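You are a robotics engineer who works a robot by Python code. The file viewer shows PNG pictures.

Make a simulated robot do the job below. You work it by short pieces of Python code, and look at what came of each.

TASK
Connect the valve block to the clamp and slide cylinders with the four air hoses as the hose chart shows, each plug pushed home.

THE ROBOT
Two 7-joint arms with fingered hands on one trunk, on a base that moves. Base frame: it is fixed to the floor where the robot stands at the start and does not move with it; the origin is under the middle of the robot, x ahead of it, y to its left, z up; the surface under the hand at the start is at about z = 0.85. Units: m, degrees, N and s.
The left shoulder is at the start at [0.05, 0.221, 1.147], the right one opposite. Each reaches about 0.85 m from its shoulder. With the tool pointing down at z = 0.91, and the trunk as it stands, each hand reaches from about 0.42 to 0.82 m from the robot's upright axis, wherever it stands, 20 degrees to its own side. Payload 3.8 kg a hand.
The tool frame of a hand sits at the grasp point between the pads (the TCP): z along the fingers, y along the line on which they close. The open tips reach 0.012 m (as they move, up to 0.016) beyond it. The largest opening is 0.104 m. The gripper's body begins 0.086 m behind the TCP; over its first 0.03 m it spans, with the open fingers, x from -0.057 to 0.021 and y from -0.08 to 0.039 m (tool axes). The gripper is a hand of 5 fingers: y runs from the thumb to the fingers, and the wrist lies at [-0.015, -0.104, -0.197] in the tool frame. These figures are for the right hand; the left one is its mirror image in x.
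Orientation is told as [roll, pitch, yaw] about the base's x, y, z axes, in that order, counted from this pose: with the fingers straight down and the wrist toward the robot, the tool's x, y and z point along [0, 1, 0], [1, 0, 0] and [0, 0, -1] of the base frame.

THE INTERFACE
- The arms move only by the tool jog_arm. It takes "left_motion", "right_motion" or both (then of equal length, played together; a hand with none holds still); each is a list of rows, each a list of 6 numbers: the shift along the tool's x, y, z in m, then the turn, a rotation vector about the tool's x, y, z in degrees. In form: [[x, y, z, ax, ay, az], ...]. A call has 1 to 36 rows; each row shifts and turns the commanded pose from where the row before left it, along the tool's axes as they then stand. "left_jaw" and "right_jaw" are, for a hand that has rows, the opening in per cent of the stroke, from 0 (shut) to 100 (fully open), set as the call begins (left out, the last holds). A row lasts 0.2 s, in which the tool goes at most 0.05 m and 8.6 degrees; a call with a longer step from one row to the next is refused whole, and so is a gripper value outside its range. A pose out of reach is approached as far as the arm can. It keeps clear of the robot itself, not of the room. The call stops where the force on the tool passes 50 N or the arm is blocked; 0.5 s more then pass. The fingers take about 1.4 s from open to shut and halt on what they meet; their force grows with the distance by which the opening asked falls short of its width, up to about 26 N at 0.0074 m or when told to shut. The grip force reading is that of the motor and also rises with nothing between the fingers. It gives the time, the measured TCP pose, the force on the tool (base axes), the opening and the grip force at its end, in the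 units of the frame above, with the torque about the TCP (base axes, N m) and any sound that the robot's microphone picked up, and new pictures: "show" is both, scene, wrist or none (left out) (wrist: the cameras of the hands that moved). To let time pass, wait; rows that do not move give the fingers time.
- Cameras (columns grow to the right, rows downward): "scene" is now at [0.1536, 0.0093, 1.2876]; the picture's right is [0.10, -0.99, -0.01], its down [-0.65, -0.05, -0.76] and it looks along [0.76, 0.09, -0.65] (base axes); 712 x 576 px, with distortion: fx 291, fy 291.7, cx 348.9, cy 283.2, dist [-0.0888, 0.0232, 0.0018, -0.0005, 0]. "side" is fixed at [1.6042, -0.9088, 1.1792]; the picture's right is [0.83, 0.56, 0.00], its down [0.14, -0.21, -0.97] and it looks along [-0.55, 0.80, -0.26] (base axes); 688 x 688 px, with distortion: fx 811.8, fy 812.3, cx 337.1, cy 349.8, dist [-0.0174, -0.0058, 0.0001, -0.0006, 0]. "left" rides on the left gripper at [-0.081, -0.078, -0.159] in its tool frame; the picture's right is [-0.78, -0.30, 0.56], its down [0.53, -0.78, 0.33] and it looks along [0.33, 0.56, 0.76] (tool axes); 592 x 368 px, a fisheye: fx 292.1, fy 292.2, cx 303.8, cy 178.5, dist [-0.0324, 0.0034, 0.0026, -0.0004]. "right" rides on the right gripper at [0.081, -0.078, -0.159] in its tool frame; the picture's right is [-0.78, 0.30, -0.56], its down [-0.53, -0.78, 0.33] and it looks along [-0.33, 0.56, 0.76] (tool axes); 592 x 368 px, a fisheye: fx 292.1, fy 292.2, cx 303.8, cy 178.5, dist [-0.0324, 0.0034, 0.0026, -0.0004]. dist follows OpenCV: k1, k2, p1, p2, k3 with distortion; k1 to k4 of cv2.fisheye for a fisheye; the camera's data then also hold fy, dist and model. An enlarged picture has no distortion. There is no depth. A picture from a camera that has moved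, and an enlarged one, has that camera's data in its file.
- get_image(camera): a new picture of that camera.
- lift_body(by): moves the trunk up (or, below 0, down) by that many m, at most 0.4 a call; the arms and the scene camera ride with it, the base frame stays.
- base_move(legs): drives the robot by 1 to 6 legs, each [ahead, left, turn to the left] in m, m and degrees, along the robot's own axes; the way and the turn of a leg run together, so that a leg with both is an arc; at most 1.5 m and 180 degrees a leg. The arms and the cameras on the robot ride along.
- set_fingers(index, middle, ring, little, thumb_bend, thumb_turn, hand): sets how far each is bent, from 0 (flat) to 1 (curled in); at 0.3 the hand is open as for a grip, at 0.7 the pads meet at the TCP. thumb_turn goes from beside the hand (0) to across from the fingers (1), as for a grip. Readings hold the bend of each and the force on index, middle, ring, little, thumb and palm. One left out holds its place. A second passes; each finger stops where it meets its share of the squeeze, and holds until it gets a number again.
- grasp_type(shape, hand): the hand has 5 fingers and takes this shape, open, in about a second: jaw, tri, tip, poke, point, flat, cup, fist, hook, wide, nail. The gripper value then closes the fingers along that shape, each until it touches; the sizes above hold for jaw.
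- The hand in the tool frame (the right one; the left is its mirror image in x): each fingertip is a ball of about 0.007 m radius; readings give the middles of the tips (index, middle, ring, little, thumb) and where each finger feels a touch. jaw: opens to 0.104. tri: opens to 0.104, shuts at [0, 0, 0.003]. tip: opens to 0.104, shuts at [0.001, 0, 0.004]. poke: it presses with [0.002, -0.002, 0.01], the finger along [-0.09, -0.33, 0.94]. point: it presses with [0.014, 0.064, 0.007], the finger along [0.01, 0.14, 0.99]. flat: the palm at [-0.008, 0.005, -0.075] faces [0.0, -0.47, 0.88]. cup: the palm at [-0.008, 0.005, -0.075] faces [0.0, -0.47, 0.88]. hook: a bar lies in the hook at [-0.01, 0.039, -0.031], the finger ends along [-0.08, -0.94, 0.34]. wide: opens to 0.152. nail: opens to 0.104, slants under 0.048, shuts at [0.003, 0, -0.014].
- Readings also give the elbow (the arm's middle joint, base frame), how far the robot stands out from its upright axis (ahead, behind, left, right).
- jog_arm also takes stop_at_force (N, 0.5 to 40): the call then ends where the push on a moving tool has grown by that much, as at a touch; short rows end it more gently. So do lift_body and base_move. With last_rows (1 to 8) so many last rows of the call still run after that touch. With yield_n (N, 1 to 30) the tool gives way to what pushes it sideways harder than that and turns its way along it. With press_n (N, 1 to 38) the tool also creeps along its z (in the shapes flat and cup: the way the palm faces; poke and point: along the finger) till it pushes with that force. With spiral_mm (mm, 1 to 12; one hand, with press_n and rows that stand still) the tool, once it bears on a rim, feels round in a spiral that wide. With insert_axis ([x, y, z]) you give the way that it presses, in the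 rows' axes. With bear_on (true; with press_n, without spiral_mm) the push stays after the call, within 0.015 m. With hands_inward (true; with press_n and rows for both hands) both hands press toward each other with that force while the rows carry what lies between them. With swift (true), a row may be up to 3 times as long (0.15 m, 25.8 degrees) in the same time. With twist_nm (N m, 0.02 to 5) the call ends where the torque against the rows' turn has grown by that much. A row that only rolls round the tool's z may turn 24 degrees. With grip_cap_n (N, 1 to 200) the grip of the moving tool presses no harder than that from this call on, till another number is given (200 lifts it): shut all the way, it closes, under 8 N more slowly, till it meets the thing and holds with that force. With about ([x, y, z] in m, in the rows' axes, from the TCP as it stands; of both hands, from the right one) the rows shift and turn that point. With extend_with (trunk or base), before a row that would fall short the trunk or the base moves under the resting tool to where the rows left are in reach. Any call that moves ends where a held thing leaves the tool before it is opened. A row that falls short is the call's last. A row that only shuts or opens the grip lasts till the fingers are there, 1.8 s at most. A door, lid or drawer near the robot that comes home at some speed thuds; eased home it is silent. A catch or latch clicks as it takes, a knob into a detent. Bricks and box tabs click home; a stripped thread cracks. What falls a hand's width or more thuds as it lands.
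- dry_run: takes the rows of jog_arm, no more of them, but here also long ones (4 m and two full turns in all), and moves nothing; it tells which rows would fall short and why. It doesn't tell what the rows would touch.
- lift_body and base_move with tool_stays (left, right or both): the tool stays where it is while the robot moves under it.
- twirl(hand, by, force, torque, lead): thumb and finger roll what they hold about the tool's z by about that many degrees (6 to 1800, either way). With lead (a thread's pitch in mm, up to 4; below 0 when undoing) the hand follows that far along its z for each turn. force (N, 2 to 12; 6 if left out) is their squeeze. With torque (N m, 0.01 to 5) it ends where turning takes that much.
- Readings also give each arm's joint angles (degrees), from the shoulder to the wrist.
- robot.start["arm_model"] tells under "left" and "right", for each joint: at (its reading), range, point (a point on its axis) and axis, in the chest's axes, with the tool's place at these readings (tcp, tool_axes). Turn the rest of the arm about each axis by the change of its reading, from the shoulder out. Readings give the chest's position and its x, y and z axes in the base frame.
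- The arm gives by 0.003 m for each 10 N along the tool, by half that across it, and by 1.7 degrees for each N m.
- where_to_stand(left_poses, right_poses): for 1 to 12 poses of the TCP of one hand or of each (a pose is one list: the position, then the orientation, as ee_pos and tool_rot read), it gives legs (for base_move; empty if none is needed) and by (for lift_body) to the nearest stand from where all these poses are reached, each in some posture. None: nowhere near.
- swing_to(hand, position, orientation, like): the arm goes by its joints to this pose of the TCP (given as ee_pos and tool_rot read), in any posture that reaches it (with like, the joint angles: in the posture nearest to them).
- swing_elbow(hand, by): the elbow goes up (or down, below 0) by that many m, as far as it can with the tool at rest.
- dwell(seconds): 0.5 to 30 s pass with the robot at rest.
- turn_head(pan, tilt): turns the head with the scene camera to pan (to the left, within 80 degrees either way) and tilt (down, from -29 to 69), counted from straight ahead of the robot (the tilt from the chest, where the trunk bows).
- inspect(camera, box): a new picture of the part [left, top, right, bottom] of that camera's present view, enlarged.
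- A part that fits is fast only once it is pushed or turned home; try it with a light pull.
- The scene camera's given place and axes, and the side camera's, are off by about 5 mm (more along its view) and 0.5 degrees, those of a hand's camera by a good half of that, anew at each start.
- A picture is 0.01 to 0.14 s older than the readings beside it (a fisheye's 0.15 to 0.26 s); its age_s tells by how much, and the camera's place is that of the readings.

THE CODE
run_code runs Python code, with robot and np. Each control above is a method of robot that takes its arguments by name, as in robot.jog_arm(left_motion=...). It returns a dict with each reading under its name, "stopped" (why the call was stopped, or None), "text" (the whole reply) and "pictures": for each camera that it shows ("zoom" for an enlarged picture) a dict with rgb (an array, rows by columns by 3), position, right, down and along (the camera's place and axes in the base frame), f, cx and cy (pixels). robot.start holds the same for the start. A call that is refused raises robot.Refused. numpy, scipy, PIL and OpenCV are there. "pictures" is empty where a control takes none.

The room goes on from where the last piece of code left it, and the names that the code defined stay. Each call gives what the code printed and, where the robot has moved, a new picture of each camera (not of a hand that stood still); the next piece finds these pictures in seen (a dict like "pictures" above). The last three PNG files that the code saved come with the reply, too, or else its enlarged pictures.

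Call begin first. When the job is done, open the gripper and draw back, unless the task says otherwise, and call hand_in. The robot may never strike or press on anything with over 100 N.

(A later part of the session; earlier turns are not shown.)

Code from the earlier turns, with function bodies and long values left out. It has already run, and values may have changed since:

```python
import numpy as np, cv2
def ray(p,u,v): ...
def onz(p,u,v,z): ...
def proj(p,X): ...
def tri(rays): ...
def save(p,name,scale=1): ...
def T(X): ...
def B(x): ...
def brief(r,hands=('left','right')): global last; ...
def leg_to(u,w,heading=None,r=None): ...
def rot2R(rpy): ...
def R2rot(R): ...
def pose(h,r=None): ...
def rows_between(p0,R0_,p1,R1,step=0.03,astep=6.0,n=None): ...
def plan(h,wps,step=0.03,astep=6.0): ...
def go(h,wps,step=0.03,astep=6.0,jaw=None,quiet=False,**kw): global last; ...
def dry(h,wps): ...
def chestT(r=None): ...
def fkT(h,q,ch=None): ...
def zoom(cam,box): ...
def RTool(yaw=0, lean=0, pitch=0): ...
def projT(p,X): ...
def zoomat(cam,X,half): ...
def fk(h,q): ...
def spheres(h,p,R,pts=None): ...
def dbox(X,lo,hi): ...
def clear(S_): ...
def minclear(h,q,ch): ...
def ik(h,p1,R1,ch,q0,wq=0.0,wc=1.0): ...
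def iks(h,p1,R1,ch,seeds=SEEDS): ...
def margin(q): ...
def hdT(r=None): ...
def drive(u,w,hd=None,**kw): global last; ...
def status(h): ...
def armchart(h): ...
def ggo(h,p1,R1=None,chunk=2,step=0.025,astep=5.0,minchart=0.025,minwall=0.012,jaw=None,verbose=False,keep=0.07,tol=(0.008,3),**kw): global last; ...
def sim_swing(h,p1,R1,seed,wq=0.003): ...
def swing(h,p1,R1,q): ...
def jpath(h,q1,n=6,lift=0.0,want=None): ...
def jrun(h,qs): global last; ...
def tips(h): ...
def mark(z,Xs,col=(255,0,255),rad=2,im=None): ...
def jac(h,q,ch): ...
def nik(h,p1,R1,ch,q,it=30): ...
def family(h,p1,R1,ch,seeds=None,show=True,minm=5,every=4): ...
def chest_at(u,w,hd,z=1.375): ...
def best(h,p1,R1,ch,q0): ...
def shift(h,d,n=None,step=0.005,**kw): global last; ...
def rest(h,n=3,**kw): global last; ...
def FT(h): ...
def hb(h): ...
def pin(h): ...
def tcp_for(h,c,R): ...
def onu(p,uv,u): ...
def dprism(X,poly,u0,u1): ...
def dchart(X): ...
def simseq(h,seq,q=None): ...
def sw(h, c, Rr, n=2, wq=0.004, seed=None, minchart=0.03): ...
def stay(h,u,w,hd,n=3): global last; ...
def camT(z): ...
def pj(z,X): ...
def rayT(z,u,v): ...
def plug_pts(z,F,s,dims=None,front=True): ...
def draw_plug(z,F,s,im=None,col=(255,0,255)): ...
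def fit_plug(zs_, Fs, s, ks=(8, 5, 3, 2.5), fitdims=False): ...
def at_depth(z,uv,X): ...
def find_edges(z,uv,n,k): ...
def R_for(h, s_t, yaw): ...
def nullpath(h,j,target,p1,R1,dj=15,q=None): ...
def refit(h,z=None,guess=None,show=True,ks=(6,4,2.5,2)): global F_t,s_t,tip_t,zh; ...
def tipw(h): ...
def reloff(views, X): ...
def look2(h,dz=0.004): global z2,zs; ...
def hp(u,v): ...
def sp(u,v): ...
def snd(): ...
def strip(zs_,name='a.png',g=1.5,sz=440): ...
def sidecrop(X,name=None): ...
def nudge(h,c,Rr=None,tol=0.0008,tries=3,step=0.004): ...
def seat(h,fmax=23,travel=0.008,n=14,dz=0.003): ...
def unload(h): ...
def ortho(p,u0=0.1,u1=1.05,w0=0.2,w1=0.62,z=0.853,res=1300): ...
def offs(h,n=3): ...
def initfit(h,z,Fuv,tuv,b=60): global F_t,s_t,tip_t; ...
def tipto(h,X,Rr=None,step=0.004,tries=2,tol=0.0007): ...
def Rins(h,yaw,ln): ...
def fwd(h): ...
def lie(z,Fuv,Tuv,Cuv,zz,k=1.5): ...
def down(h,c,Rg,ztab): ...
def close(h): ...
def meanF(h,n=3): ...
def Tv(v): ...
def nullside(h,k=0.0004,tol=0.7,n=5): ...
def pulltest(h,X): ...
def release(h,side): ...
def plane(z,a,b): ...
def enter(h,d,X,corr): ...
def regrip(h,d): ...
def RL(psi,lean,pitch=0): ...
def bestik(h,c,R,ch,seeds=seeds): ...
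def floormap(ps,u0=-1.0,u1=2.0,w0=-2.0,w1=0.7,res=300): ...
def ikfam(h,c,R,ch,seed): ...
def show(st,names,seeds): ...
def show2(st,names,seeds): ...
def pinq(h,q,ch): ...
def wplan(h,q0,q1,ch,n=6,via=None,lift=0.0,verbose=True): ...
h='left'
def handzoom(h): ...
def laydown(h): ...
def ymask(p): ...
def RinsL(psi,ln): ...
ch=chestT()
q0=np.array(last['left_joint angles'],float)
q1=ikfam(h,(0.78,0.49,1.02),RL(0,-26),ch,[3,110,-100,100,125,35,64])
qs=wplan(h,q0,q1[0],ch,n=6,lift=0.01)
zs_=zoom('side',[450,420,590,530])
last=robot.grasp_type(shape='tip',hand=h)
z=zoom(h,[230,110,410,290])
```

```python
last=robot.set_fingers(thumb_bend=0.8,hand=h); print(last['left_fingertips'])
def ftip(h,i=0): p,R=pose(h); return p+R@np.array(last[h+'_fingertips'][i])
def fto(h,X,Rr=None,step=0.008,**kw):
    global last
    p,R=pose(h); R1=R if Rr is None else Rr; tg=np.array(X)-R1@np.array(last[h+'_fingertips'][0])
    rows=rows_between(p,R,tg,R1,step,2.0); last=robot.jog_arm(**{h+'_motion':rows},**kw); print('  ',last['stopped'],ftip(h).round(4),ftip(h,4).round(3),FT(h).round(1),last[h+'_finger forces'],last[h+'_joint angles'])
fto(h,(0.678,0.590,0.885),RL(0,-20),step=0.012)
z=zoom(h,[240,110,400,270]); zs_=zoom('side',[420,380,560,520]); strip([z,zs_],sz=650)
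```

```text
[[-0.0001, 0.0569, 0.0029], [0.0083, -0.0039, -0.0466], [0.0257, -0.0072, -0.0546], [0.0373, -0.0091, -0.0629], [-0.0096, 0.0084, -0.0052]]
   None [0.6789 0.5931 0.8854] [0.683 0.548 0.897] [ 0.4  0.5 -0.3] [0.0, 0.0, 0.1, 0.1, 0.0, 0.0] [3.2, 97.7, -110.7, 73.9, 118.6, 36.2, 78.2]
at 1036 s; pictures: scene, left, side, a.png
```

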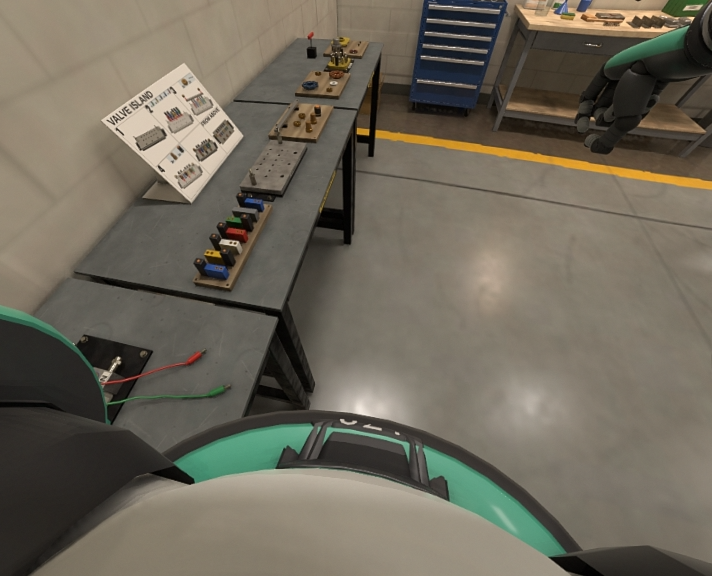

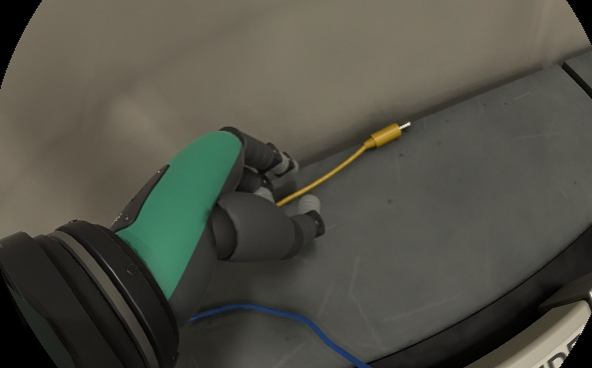

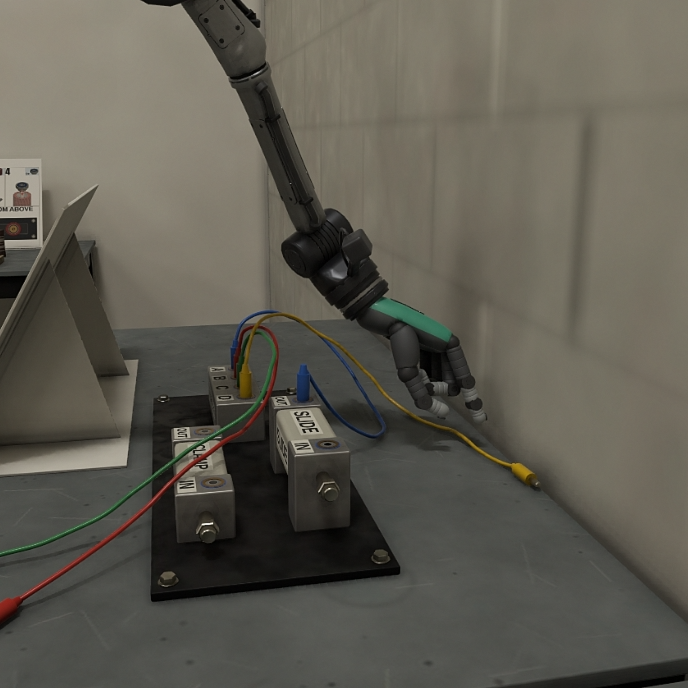

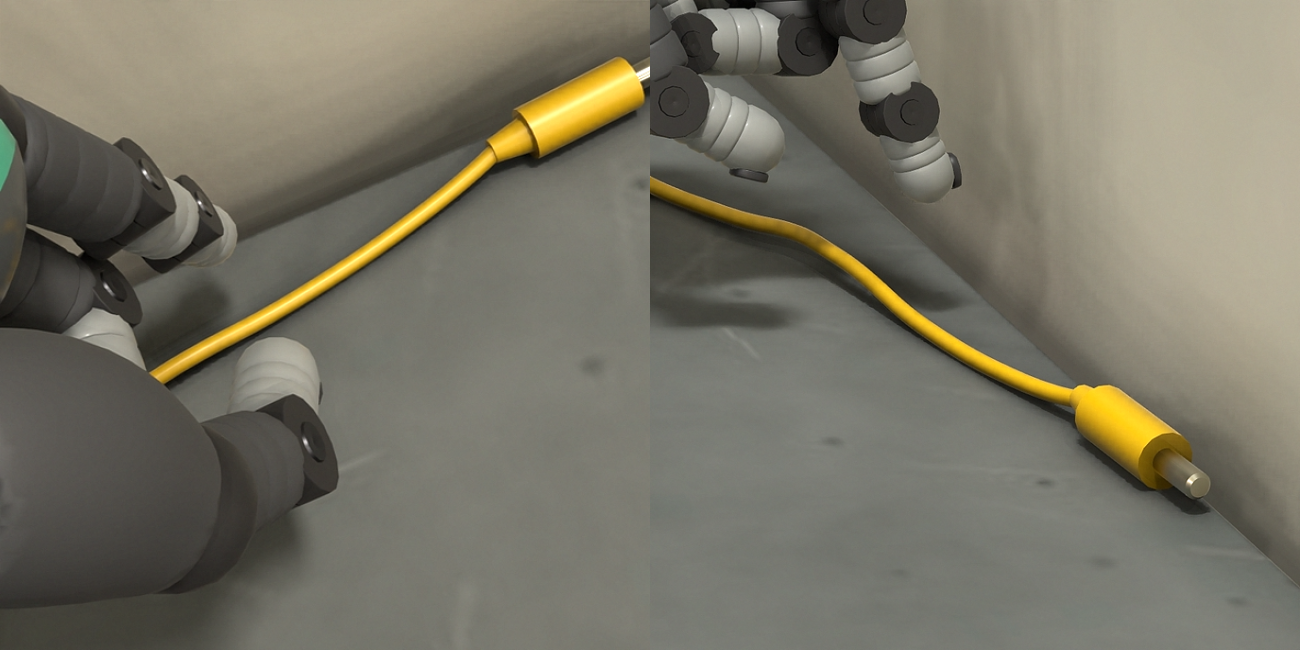

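```python
shift(h,np.array([0.006,0.0055,-0.016]),n=4,stop_at_force=2); print(last['stopped'],ftip(h))
z1_=zoom(h,[240,110,400,270]); zs1=zoom('side',[420,380,560,520])
shift(h,np.array([0,0,-0.016]),n=8,stop_at_force=1.5); print(last['stopped'],ftip(h),FT(h),last['left_finger forces'],last['left_touch'])
z=zoom(h,[240,110,400,270]); zs_=zoom('side',[420,380,560,520]); strip([z,zs_],sz=650)
```

```text
None [0.6837 0.5971 0.8701]
stopped in row 8 (left hand): the force on the tool changed by as much as was asked; the commanded pose now lies on the row's line, as far along as the tool got [0.6849 0.5972 0.8567] [-0.477  0.65   0.6  ] [1.1, 0.0, 0.1, 0.1, 0.0, 0.0] [[0.0017, 0.0575, 0.0081], None, None, None, None]
at 1039 s; pictures: scene, left, side, a.png
```

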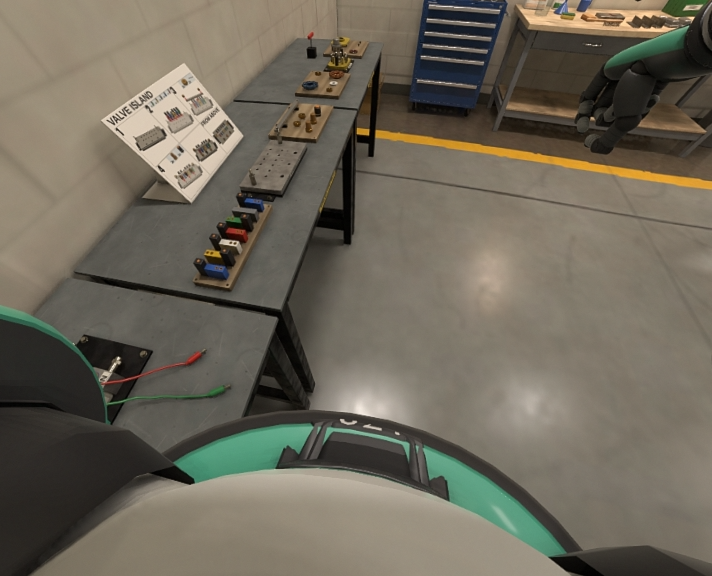

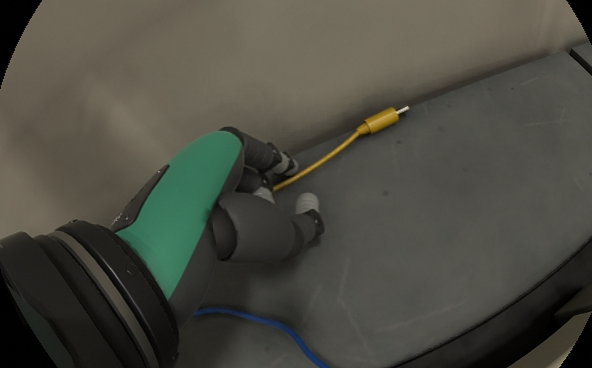

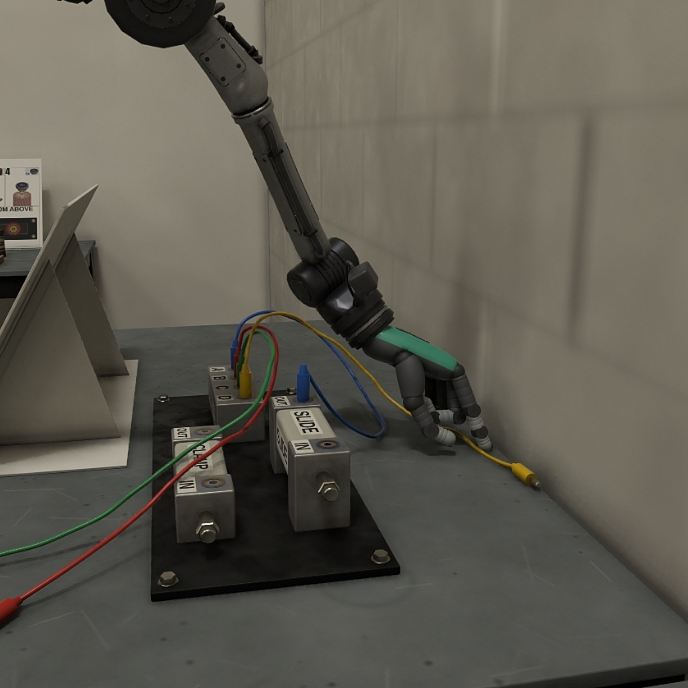

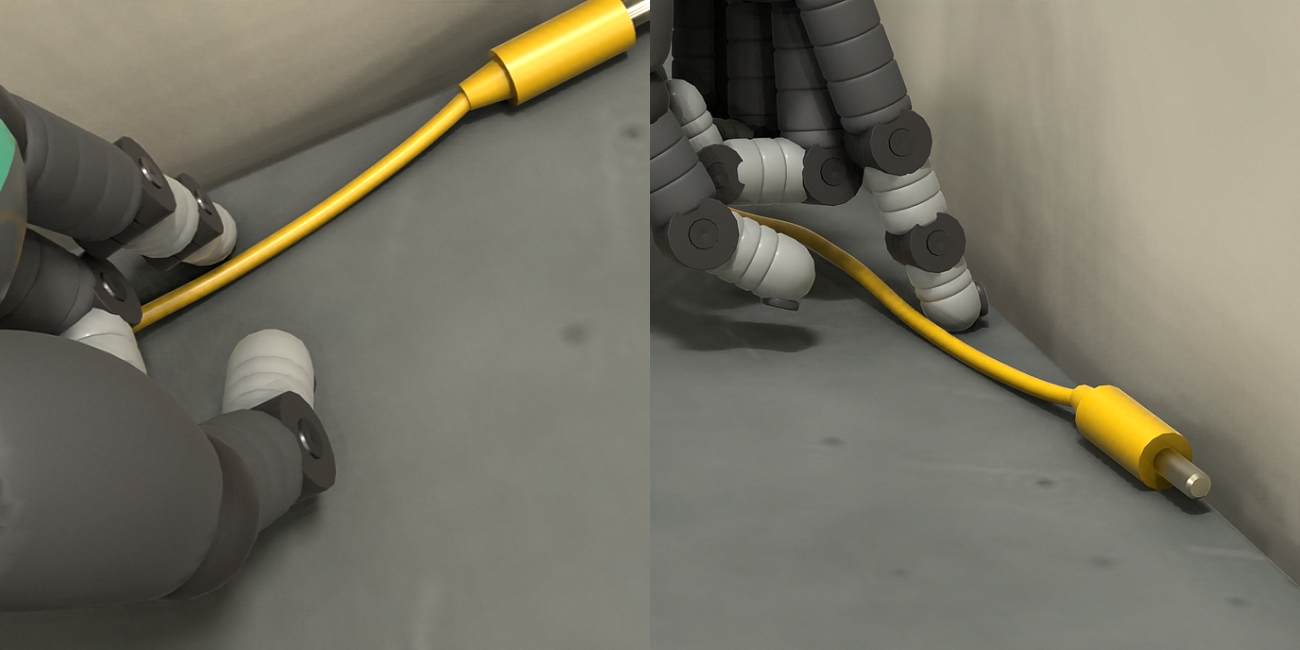

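```python
shift(h,np.array([0.012,-0.03,0.0003]),n=8,stop_at_force=5); print(last['stopped'],ftip(h),FT(h),last['left_finger forces'])
z=zoom(h,[240,110,400,270]); zs_=zoom('side',[420,380,560,520]); strip([z,zs_],sz=650)
```

```text
None [0.6967 0.5682 0.8562] [-0.5536  0.4399  1.6   ] [1.0, 0.0, 0.0, 0.1, 0.0, 0.1]
at 1041 s; pictures: scene, left, side, a.png
```

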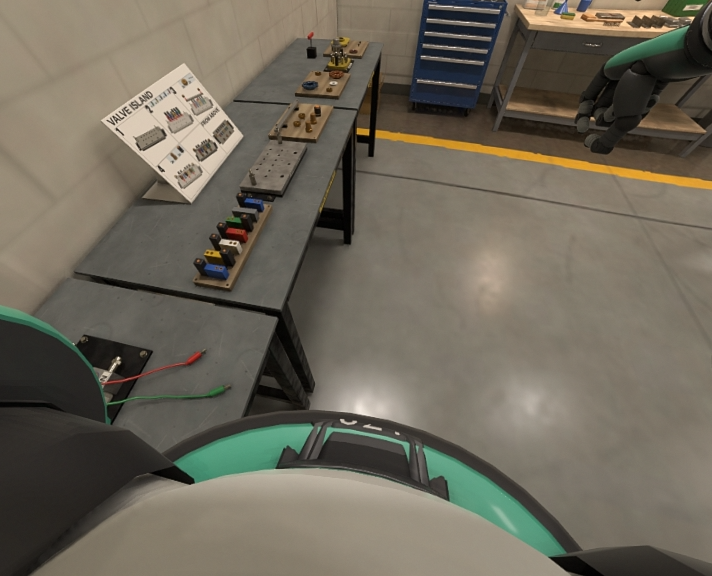

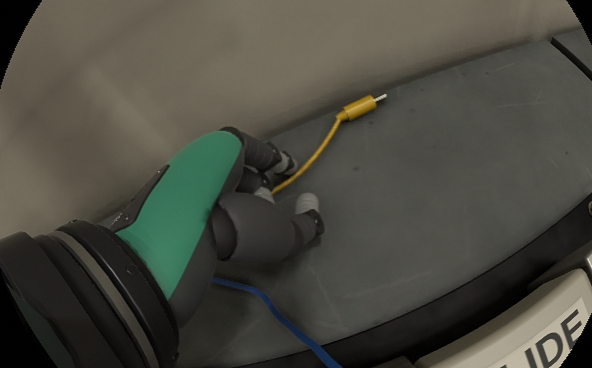

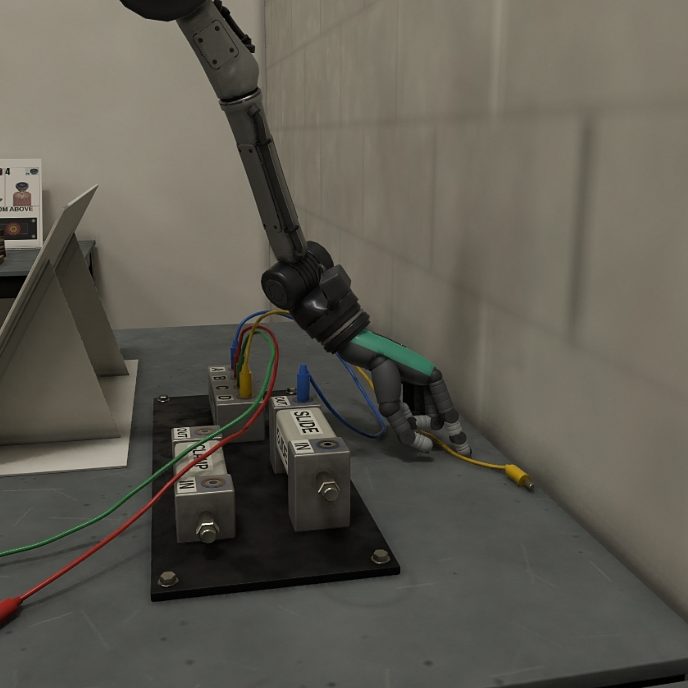

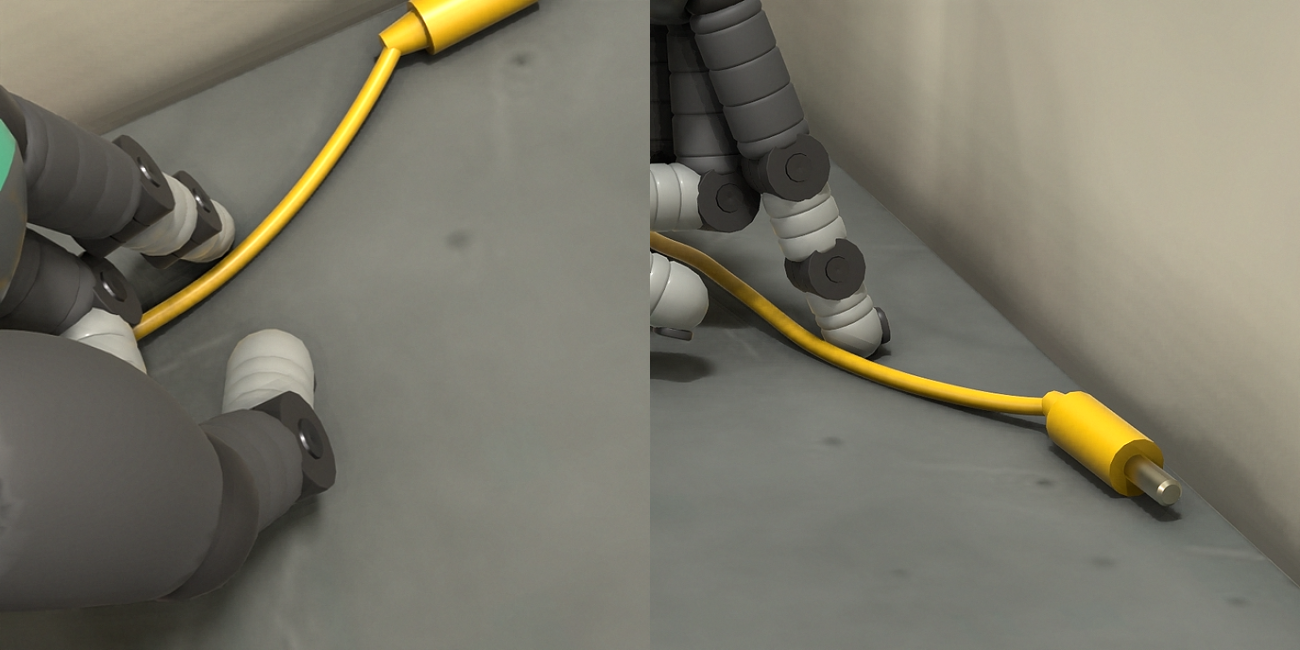

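```python
shift(h,np.array([0.035,-0.028,0.0]),n=10,stop_at_force=5); print(last['stopped'],ftip(h),FT(h),last['left_finger forces'])
z=zoom(h,[240,90,420,270]); zs_=zoom('side',[400,380,560,540]); strip([z,zs_],sz=650)
```

```text
None [0.7313 0.5399 0.8551] [-0.7029  0.1611  2.    ] [1.8, 0.0, 0.0, 0.1, 0.1, 0.0]
at 1045 s; pictures: scene, left, side, a.png
```

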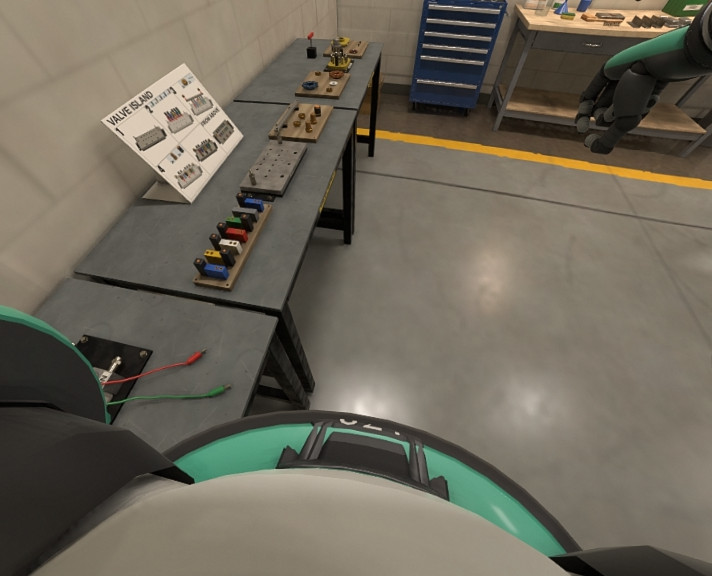

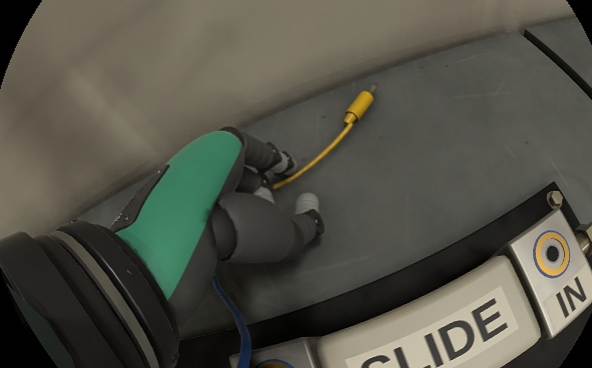

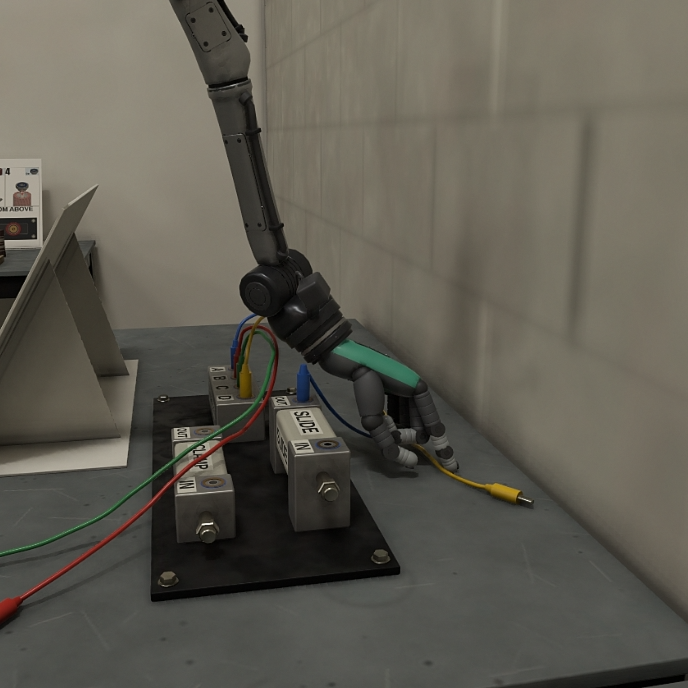

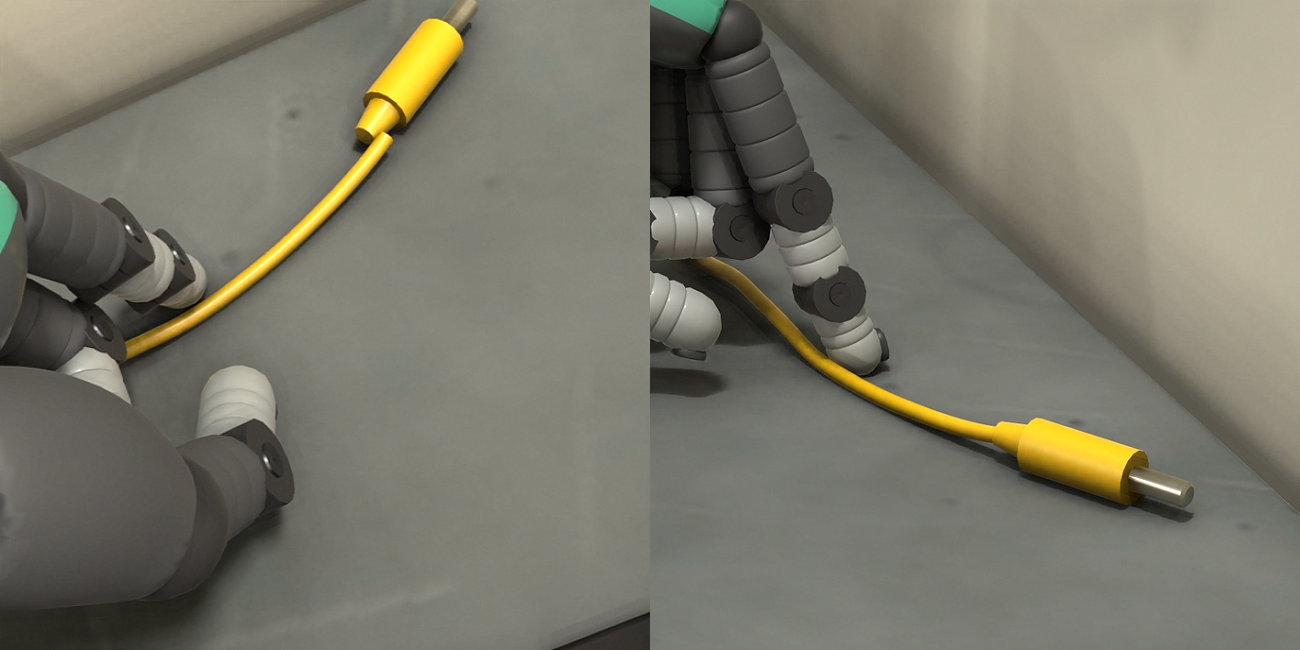

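```python
shift(h,np.array([0.0,0.004,0.012]),n=3); shift(h,np.array([0.03,0.015,0.02]),n=4); rest(h,3); print(ftip(h))
z=zoom(h,[240,90,420,270]); save(z,'a.png',1.5)
save(ortho(z,0.70,0.90,0.48,0.64,0.8555,5000),'b.png')
```

```text
[0.7605 0.5597 0.8855]
at 1049 s; pictures: scene, left, side, a.png, b.png
```

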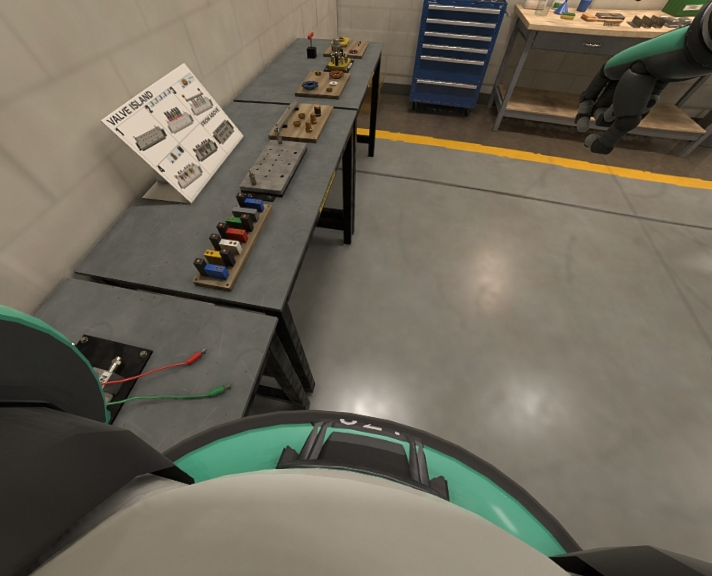

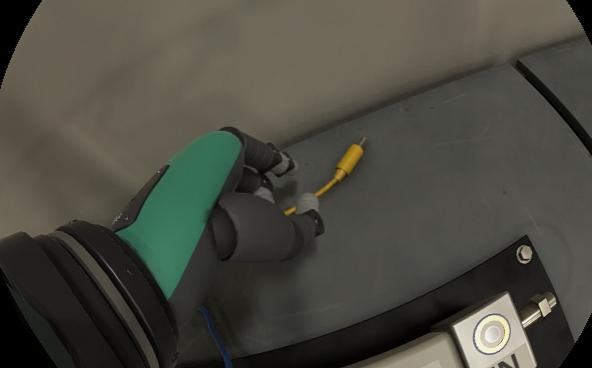

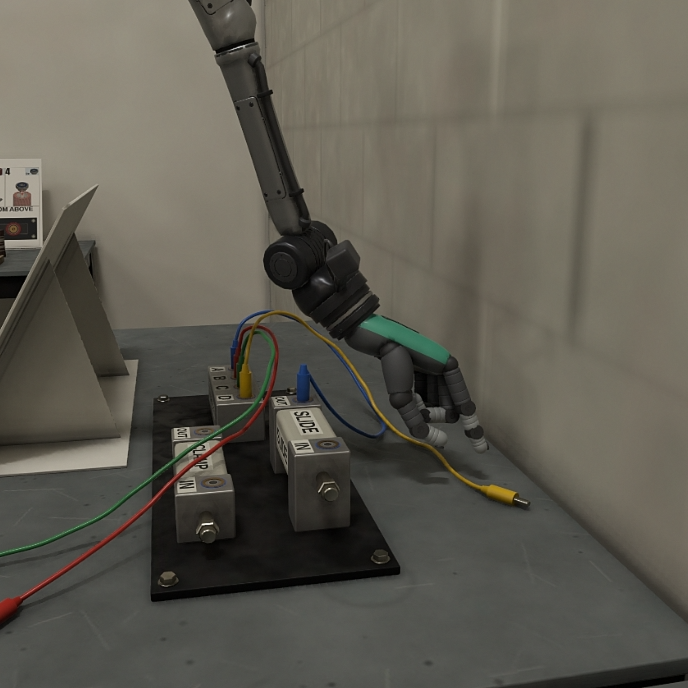

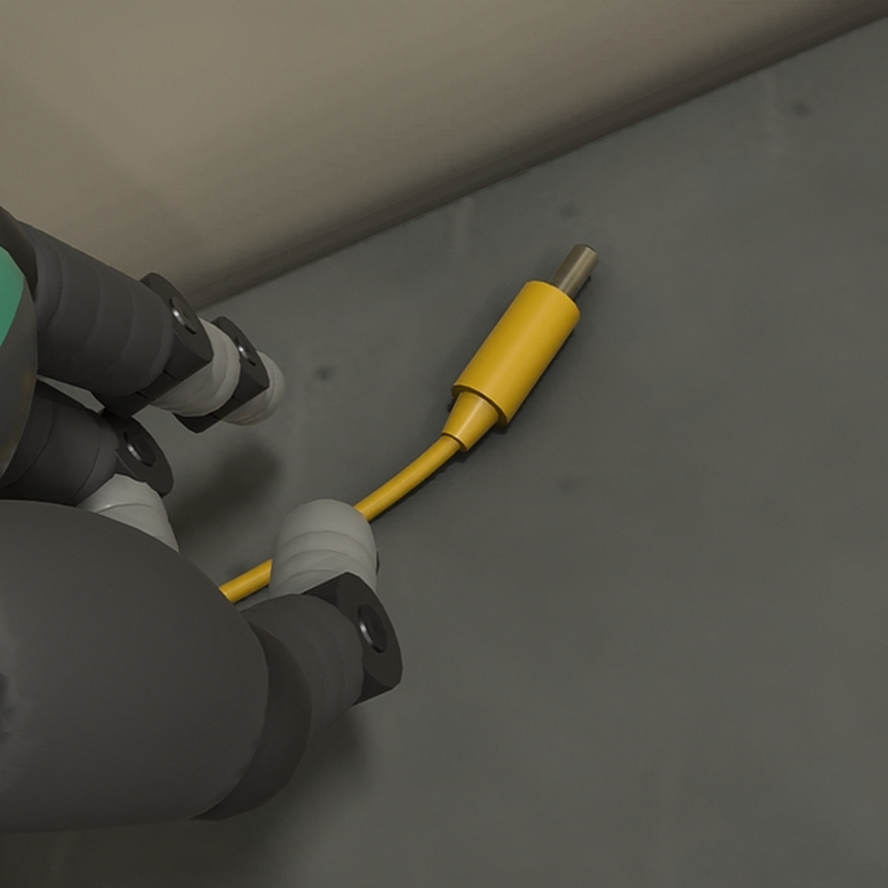

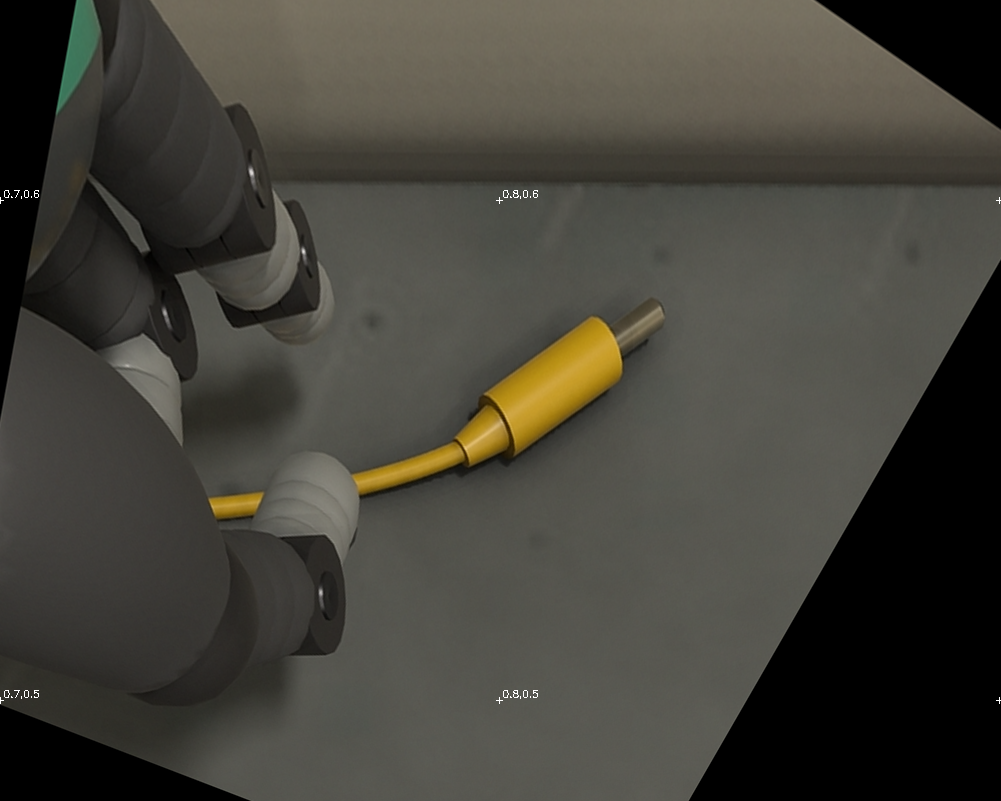

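```python
fto(h,(0.809,0.584,0.878),step=0.008); rest(h,2); print(ftip(h))
fto(h,(0.809,0.585,0.859),step=0.004,stop_at_force=2); za=zoom(h,[240,110,400,270])
shift(h,np.array([0.008,-0.026,0.0]),n=10,stop_at_force=4); rest(h,2); print(last['stopped'],ftip(h),FT(h),last['left_finger forces'])
z=zoom(h,[240,110,400,270]); zs_=zoom('side',[430,420,570,560]); strip([za,z,zs_])
```

```text
None [0.8107 0.5837 0.8803] [0.816 0.539 0.894] [0.4 1.5 0.8] [0.1, 0.0, 0.1, 0.0, 0.0, 0.1] [7.7, 100.5, -91.4, 78.8, 143.8, 19.8, 42.4]
[0.8107 0.5842 0.8801]
   None [0.808  0.5841 0.8585] [0.813 0.54  0.872] [ 0.4  0.3 -0.6] [0.0, 0.0, 0.0, 0.0, 0.0, 0.1] [7.6, 96.4, -92.2, 74.9, 142.5, 20.5, 44.2]
None [0.8157 0.5587 0.8582] [-0.0687  0.0727 -0.3   ] [0.1, 0.1, 0.0, 0.0, 0.0, 0.0]
at 1055 s; pictures: scene, left, side, a.png
```

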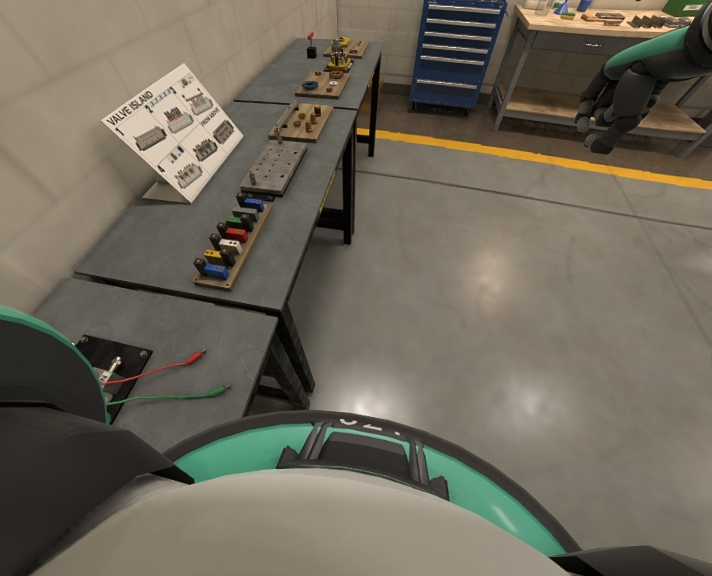

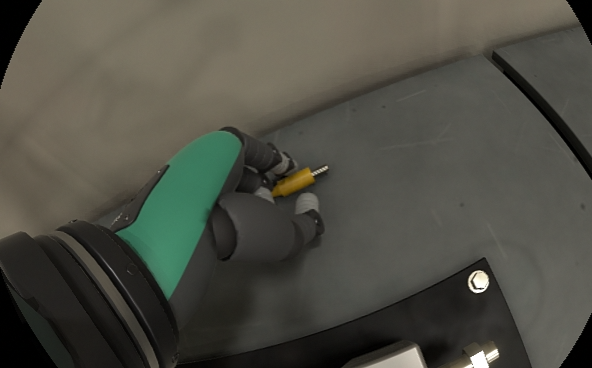

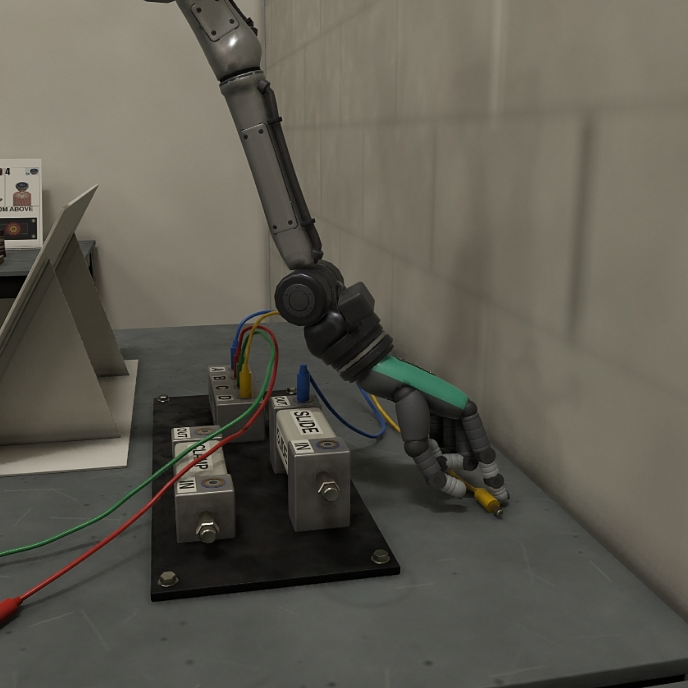

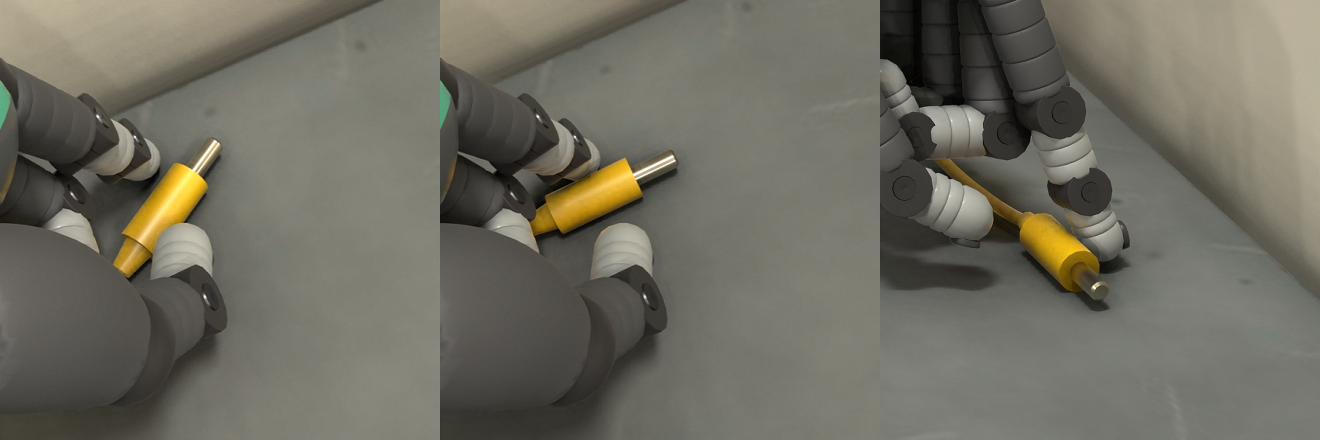

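```python
shift(h,np.array([0.0,-0.014,0.0]),n=7,stop_at_force=4); rest(h,3); print(ftip(h))
shift(h,np.array([0.0,0.004,0.002]),n=2); shift(h,np.array([0.0,0.0,0.04]),n=5)
last=robot.grasp_type(shape='nail',hand=h); print(last['left_fingertips'],ftip(h))
rest(h,6,left_jaw=20); hb(h)
sw(h,(0.812,0.524,0.893),RL(0,-26),n=1)
z=handzoom(h); save(z,'a.png',1.5)
```

```text
[0.8145 0.5441 0.8606]
[[0.0002, 0.0572, 0.0028], [0.0083, -0.0039, -0.0466], [0.0257, -0.0072, -0.0546], [0.0373, -0.0091, -0.0629], [-0.0009, -0.057, 0.0018]] [0.8163 0.5488 0.9016]
t 1063.9 None [0.8153 0.4916 0.9039] F [ 0.2 -0.4  0. ] op 0.0205 gf 0.1 ff [0.0, 0.1, 0.1, 0.0, 0.0, 0.0] tips [-0.0033, 0.0179, -0.0137] [-0.0016, -0.0184, -0.0147] touch None
  t 1065.1 None [11.5, 98.4, -96.7, 77.3, 133.3, 24.9, 56.3] dq 4 0.146 0.039
t 1065.1 stopped None
  left T [0.8168 0.5234 0.8781] rot [-25.9, 0.0, 46.8] F [-0.7, -0.7, 0.0] op 0.0205 gf 0.0 q [11.5, 98.4, -96.7, 77.3, 133.3, 24.9, 56.3] elbT [0.6968 0.2734 1.345 ]
  base T [ 0.6931 -0.242 ] -43.1 chest [ 0.6672 -0.2408  1.3302] trunk [-0.402, 0.055]
at 1065 s; pictures: scene, left, side, a.png
```

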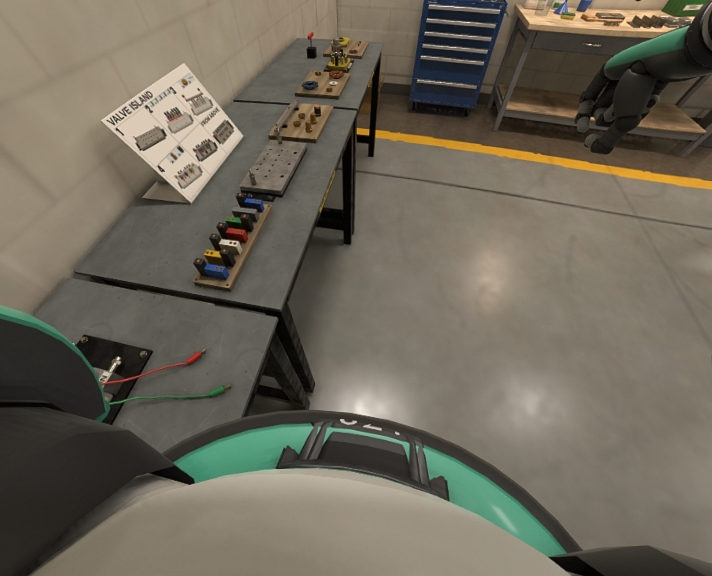

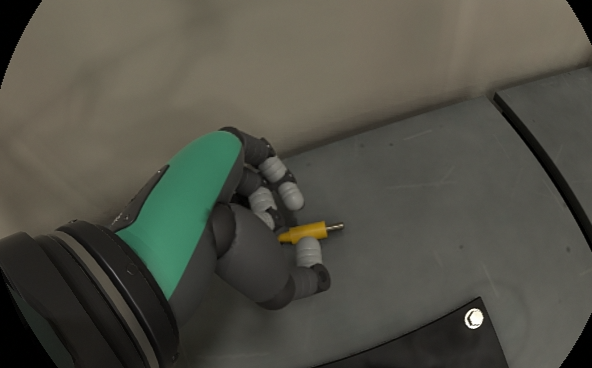

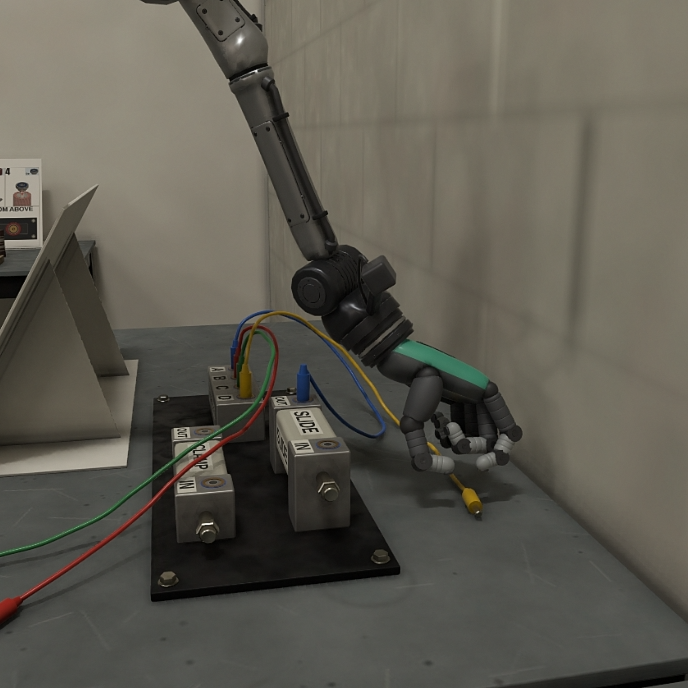

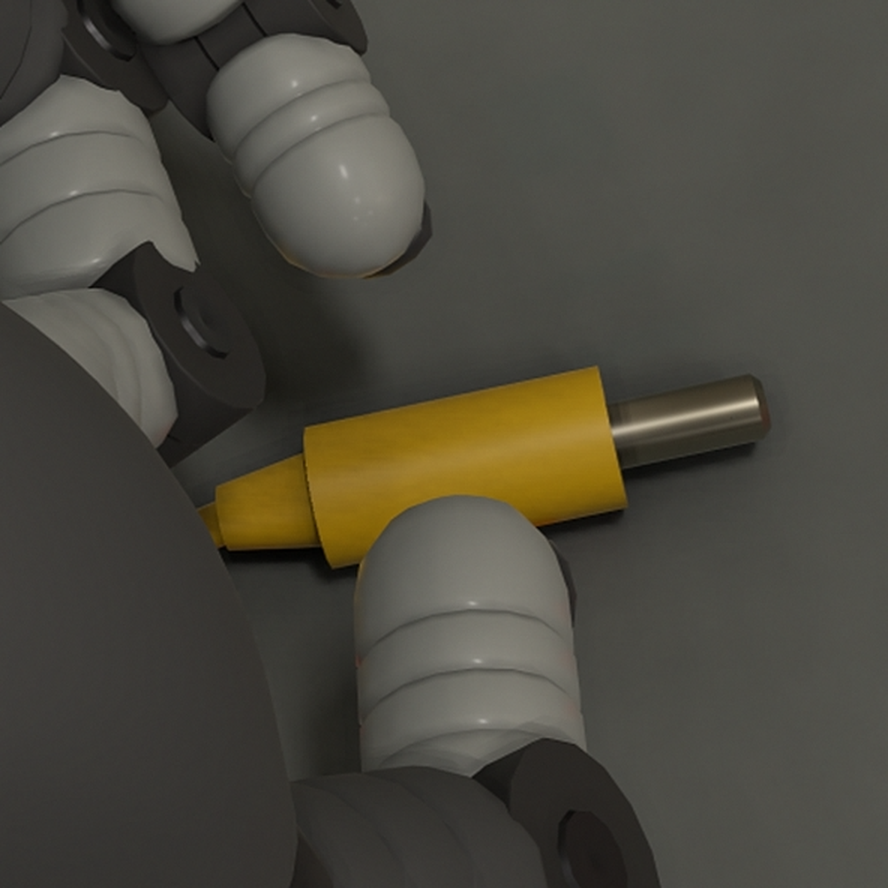

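```python
F,ax,yaw=lie(z,(613,438),(762,405),(222,517),0.8555,k=1.5)
psi=-np.degrees(np.arctan2(ax[1],ax[0])); print(psi)
Rg=RL(psi,-26)
down(h,F-ax*0.017,Rg,0.849); print(status(h),last['left_joint angles'])
z=handzoom(h); save(z,'a.png',1.5)
```

```text
F [0.8297 0.5311 0.8555] ax [ 0.9883 -0.1526  0.    ] yaw 171.2 stem 0.0133 L 0.0485
8.777173311415954
above [0.8122 0.5342 0.8701]
t 1071.8 stopped in row 8 (left hand): the force on the tool changed by as much as was asked; the commanded pose now lies on the row's line, as far along as the tool got [0.8147 0.5332 0.8436] F [ 0.5 -0.9  1.9] op 0.0207 gf 0.2 ff [0.1, 0.1, 0.0, 0.0, 1.6, 0.0] tips [-0.0033, 0.0179, -0.0137] [-0.0029, -0.0181, -0.0141] touch [None, None, None, None, [0.0019, -0.0213, -0.007]]
[0.8111 0.5337 0.858 ] [ 0.5418 -0.864   1.9   ]
{'chart': 0.132, 'wall': 0.025, 'table': 0.006, 'valve': 0.109, 'slide': 0.039, 'clamp': 0.127, 'card': 0.373} [9.8, 88.7, -99.9, 62.2, 111.1, 28.3, 75.6]
at 1072 s; pictures: scene, left, side, a.png
```

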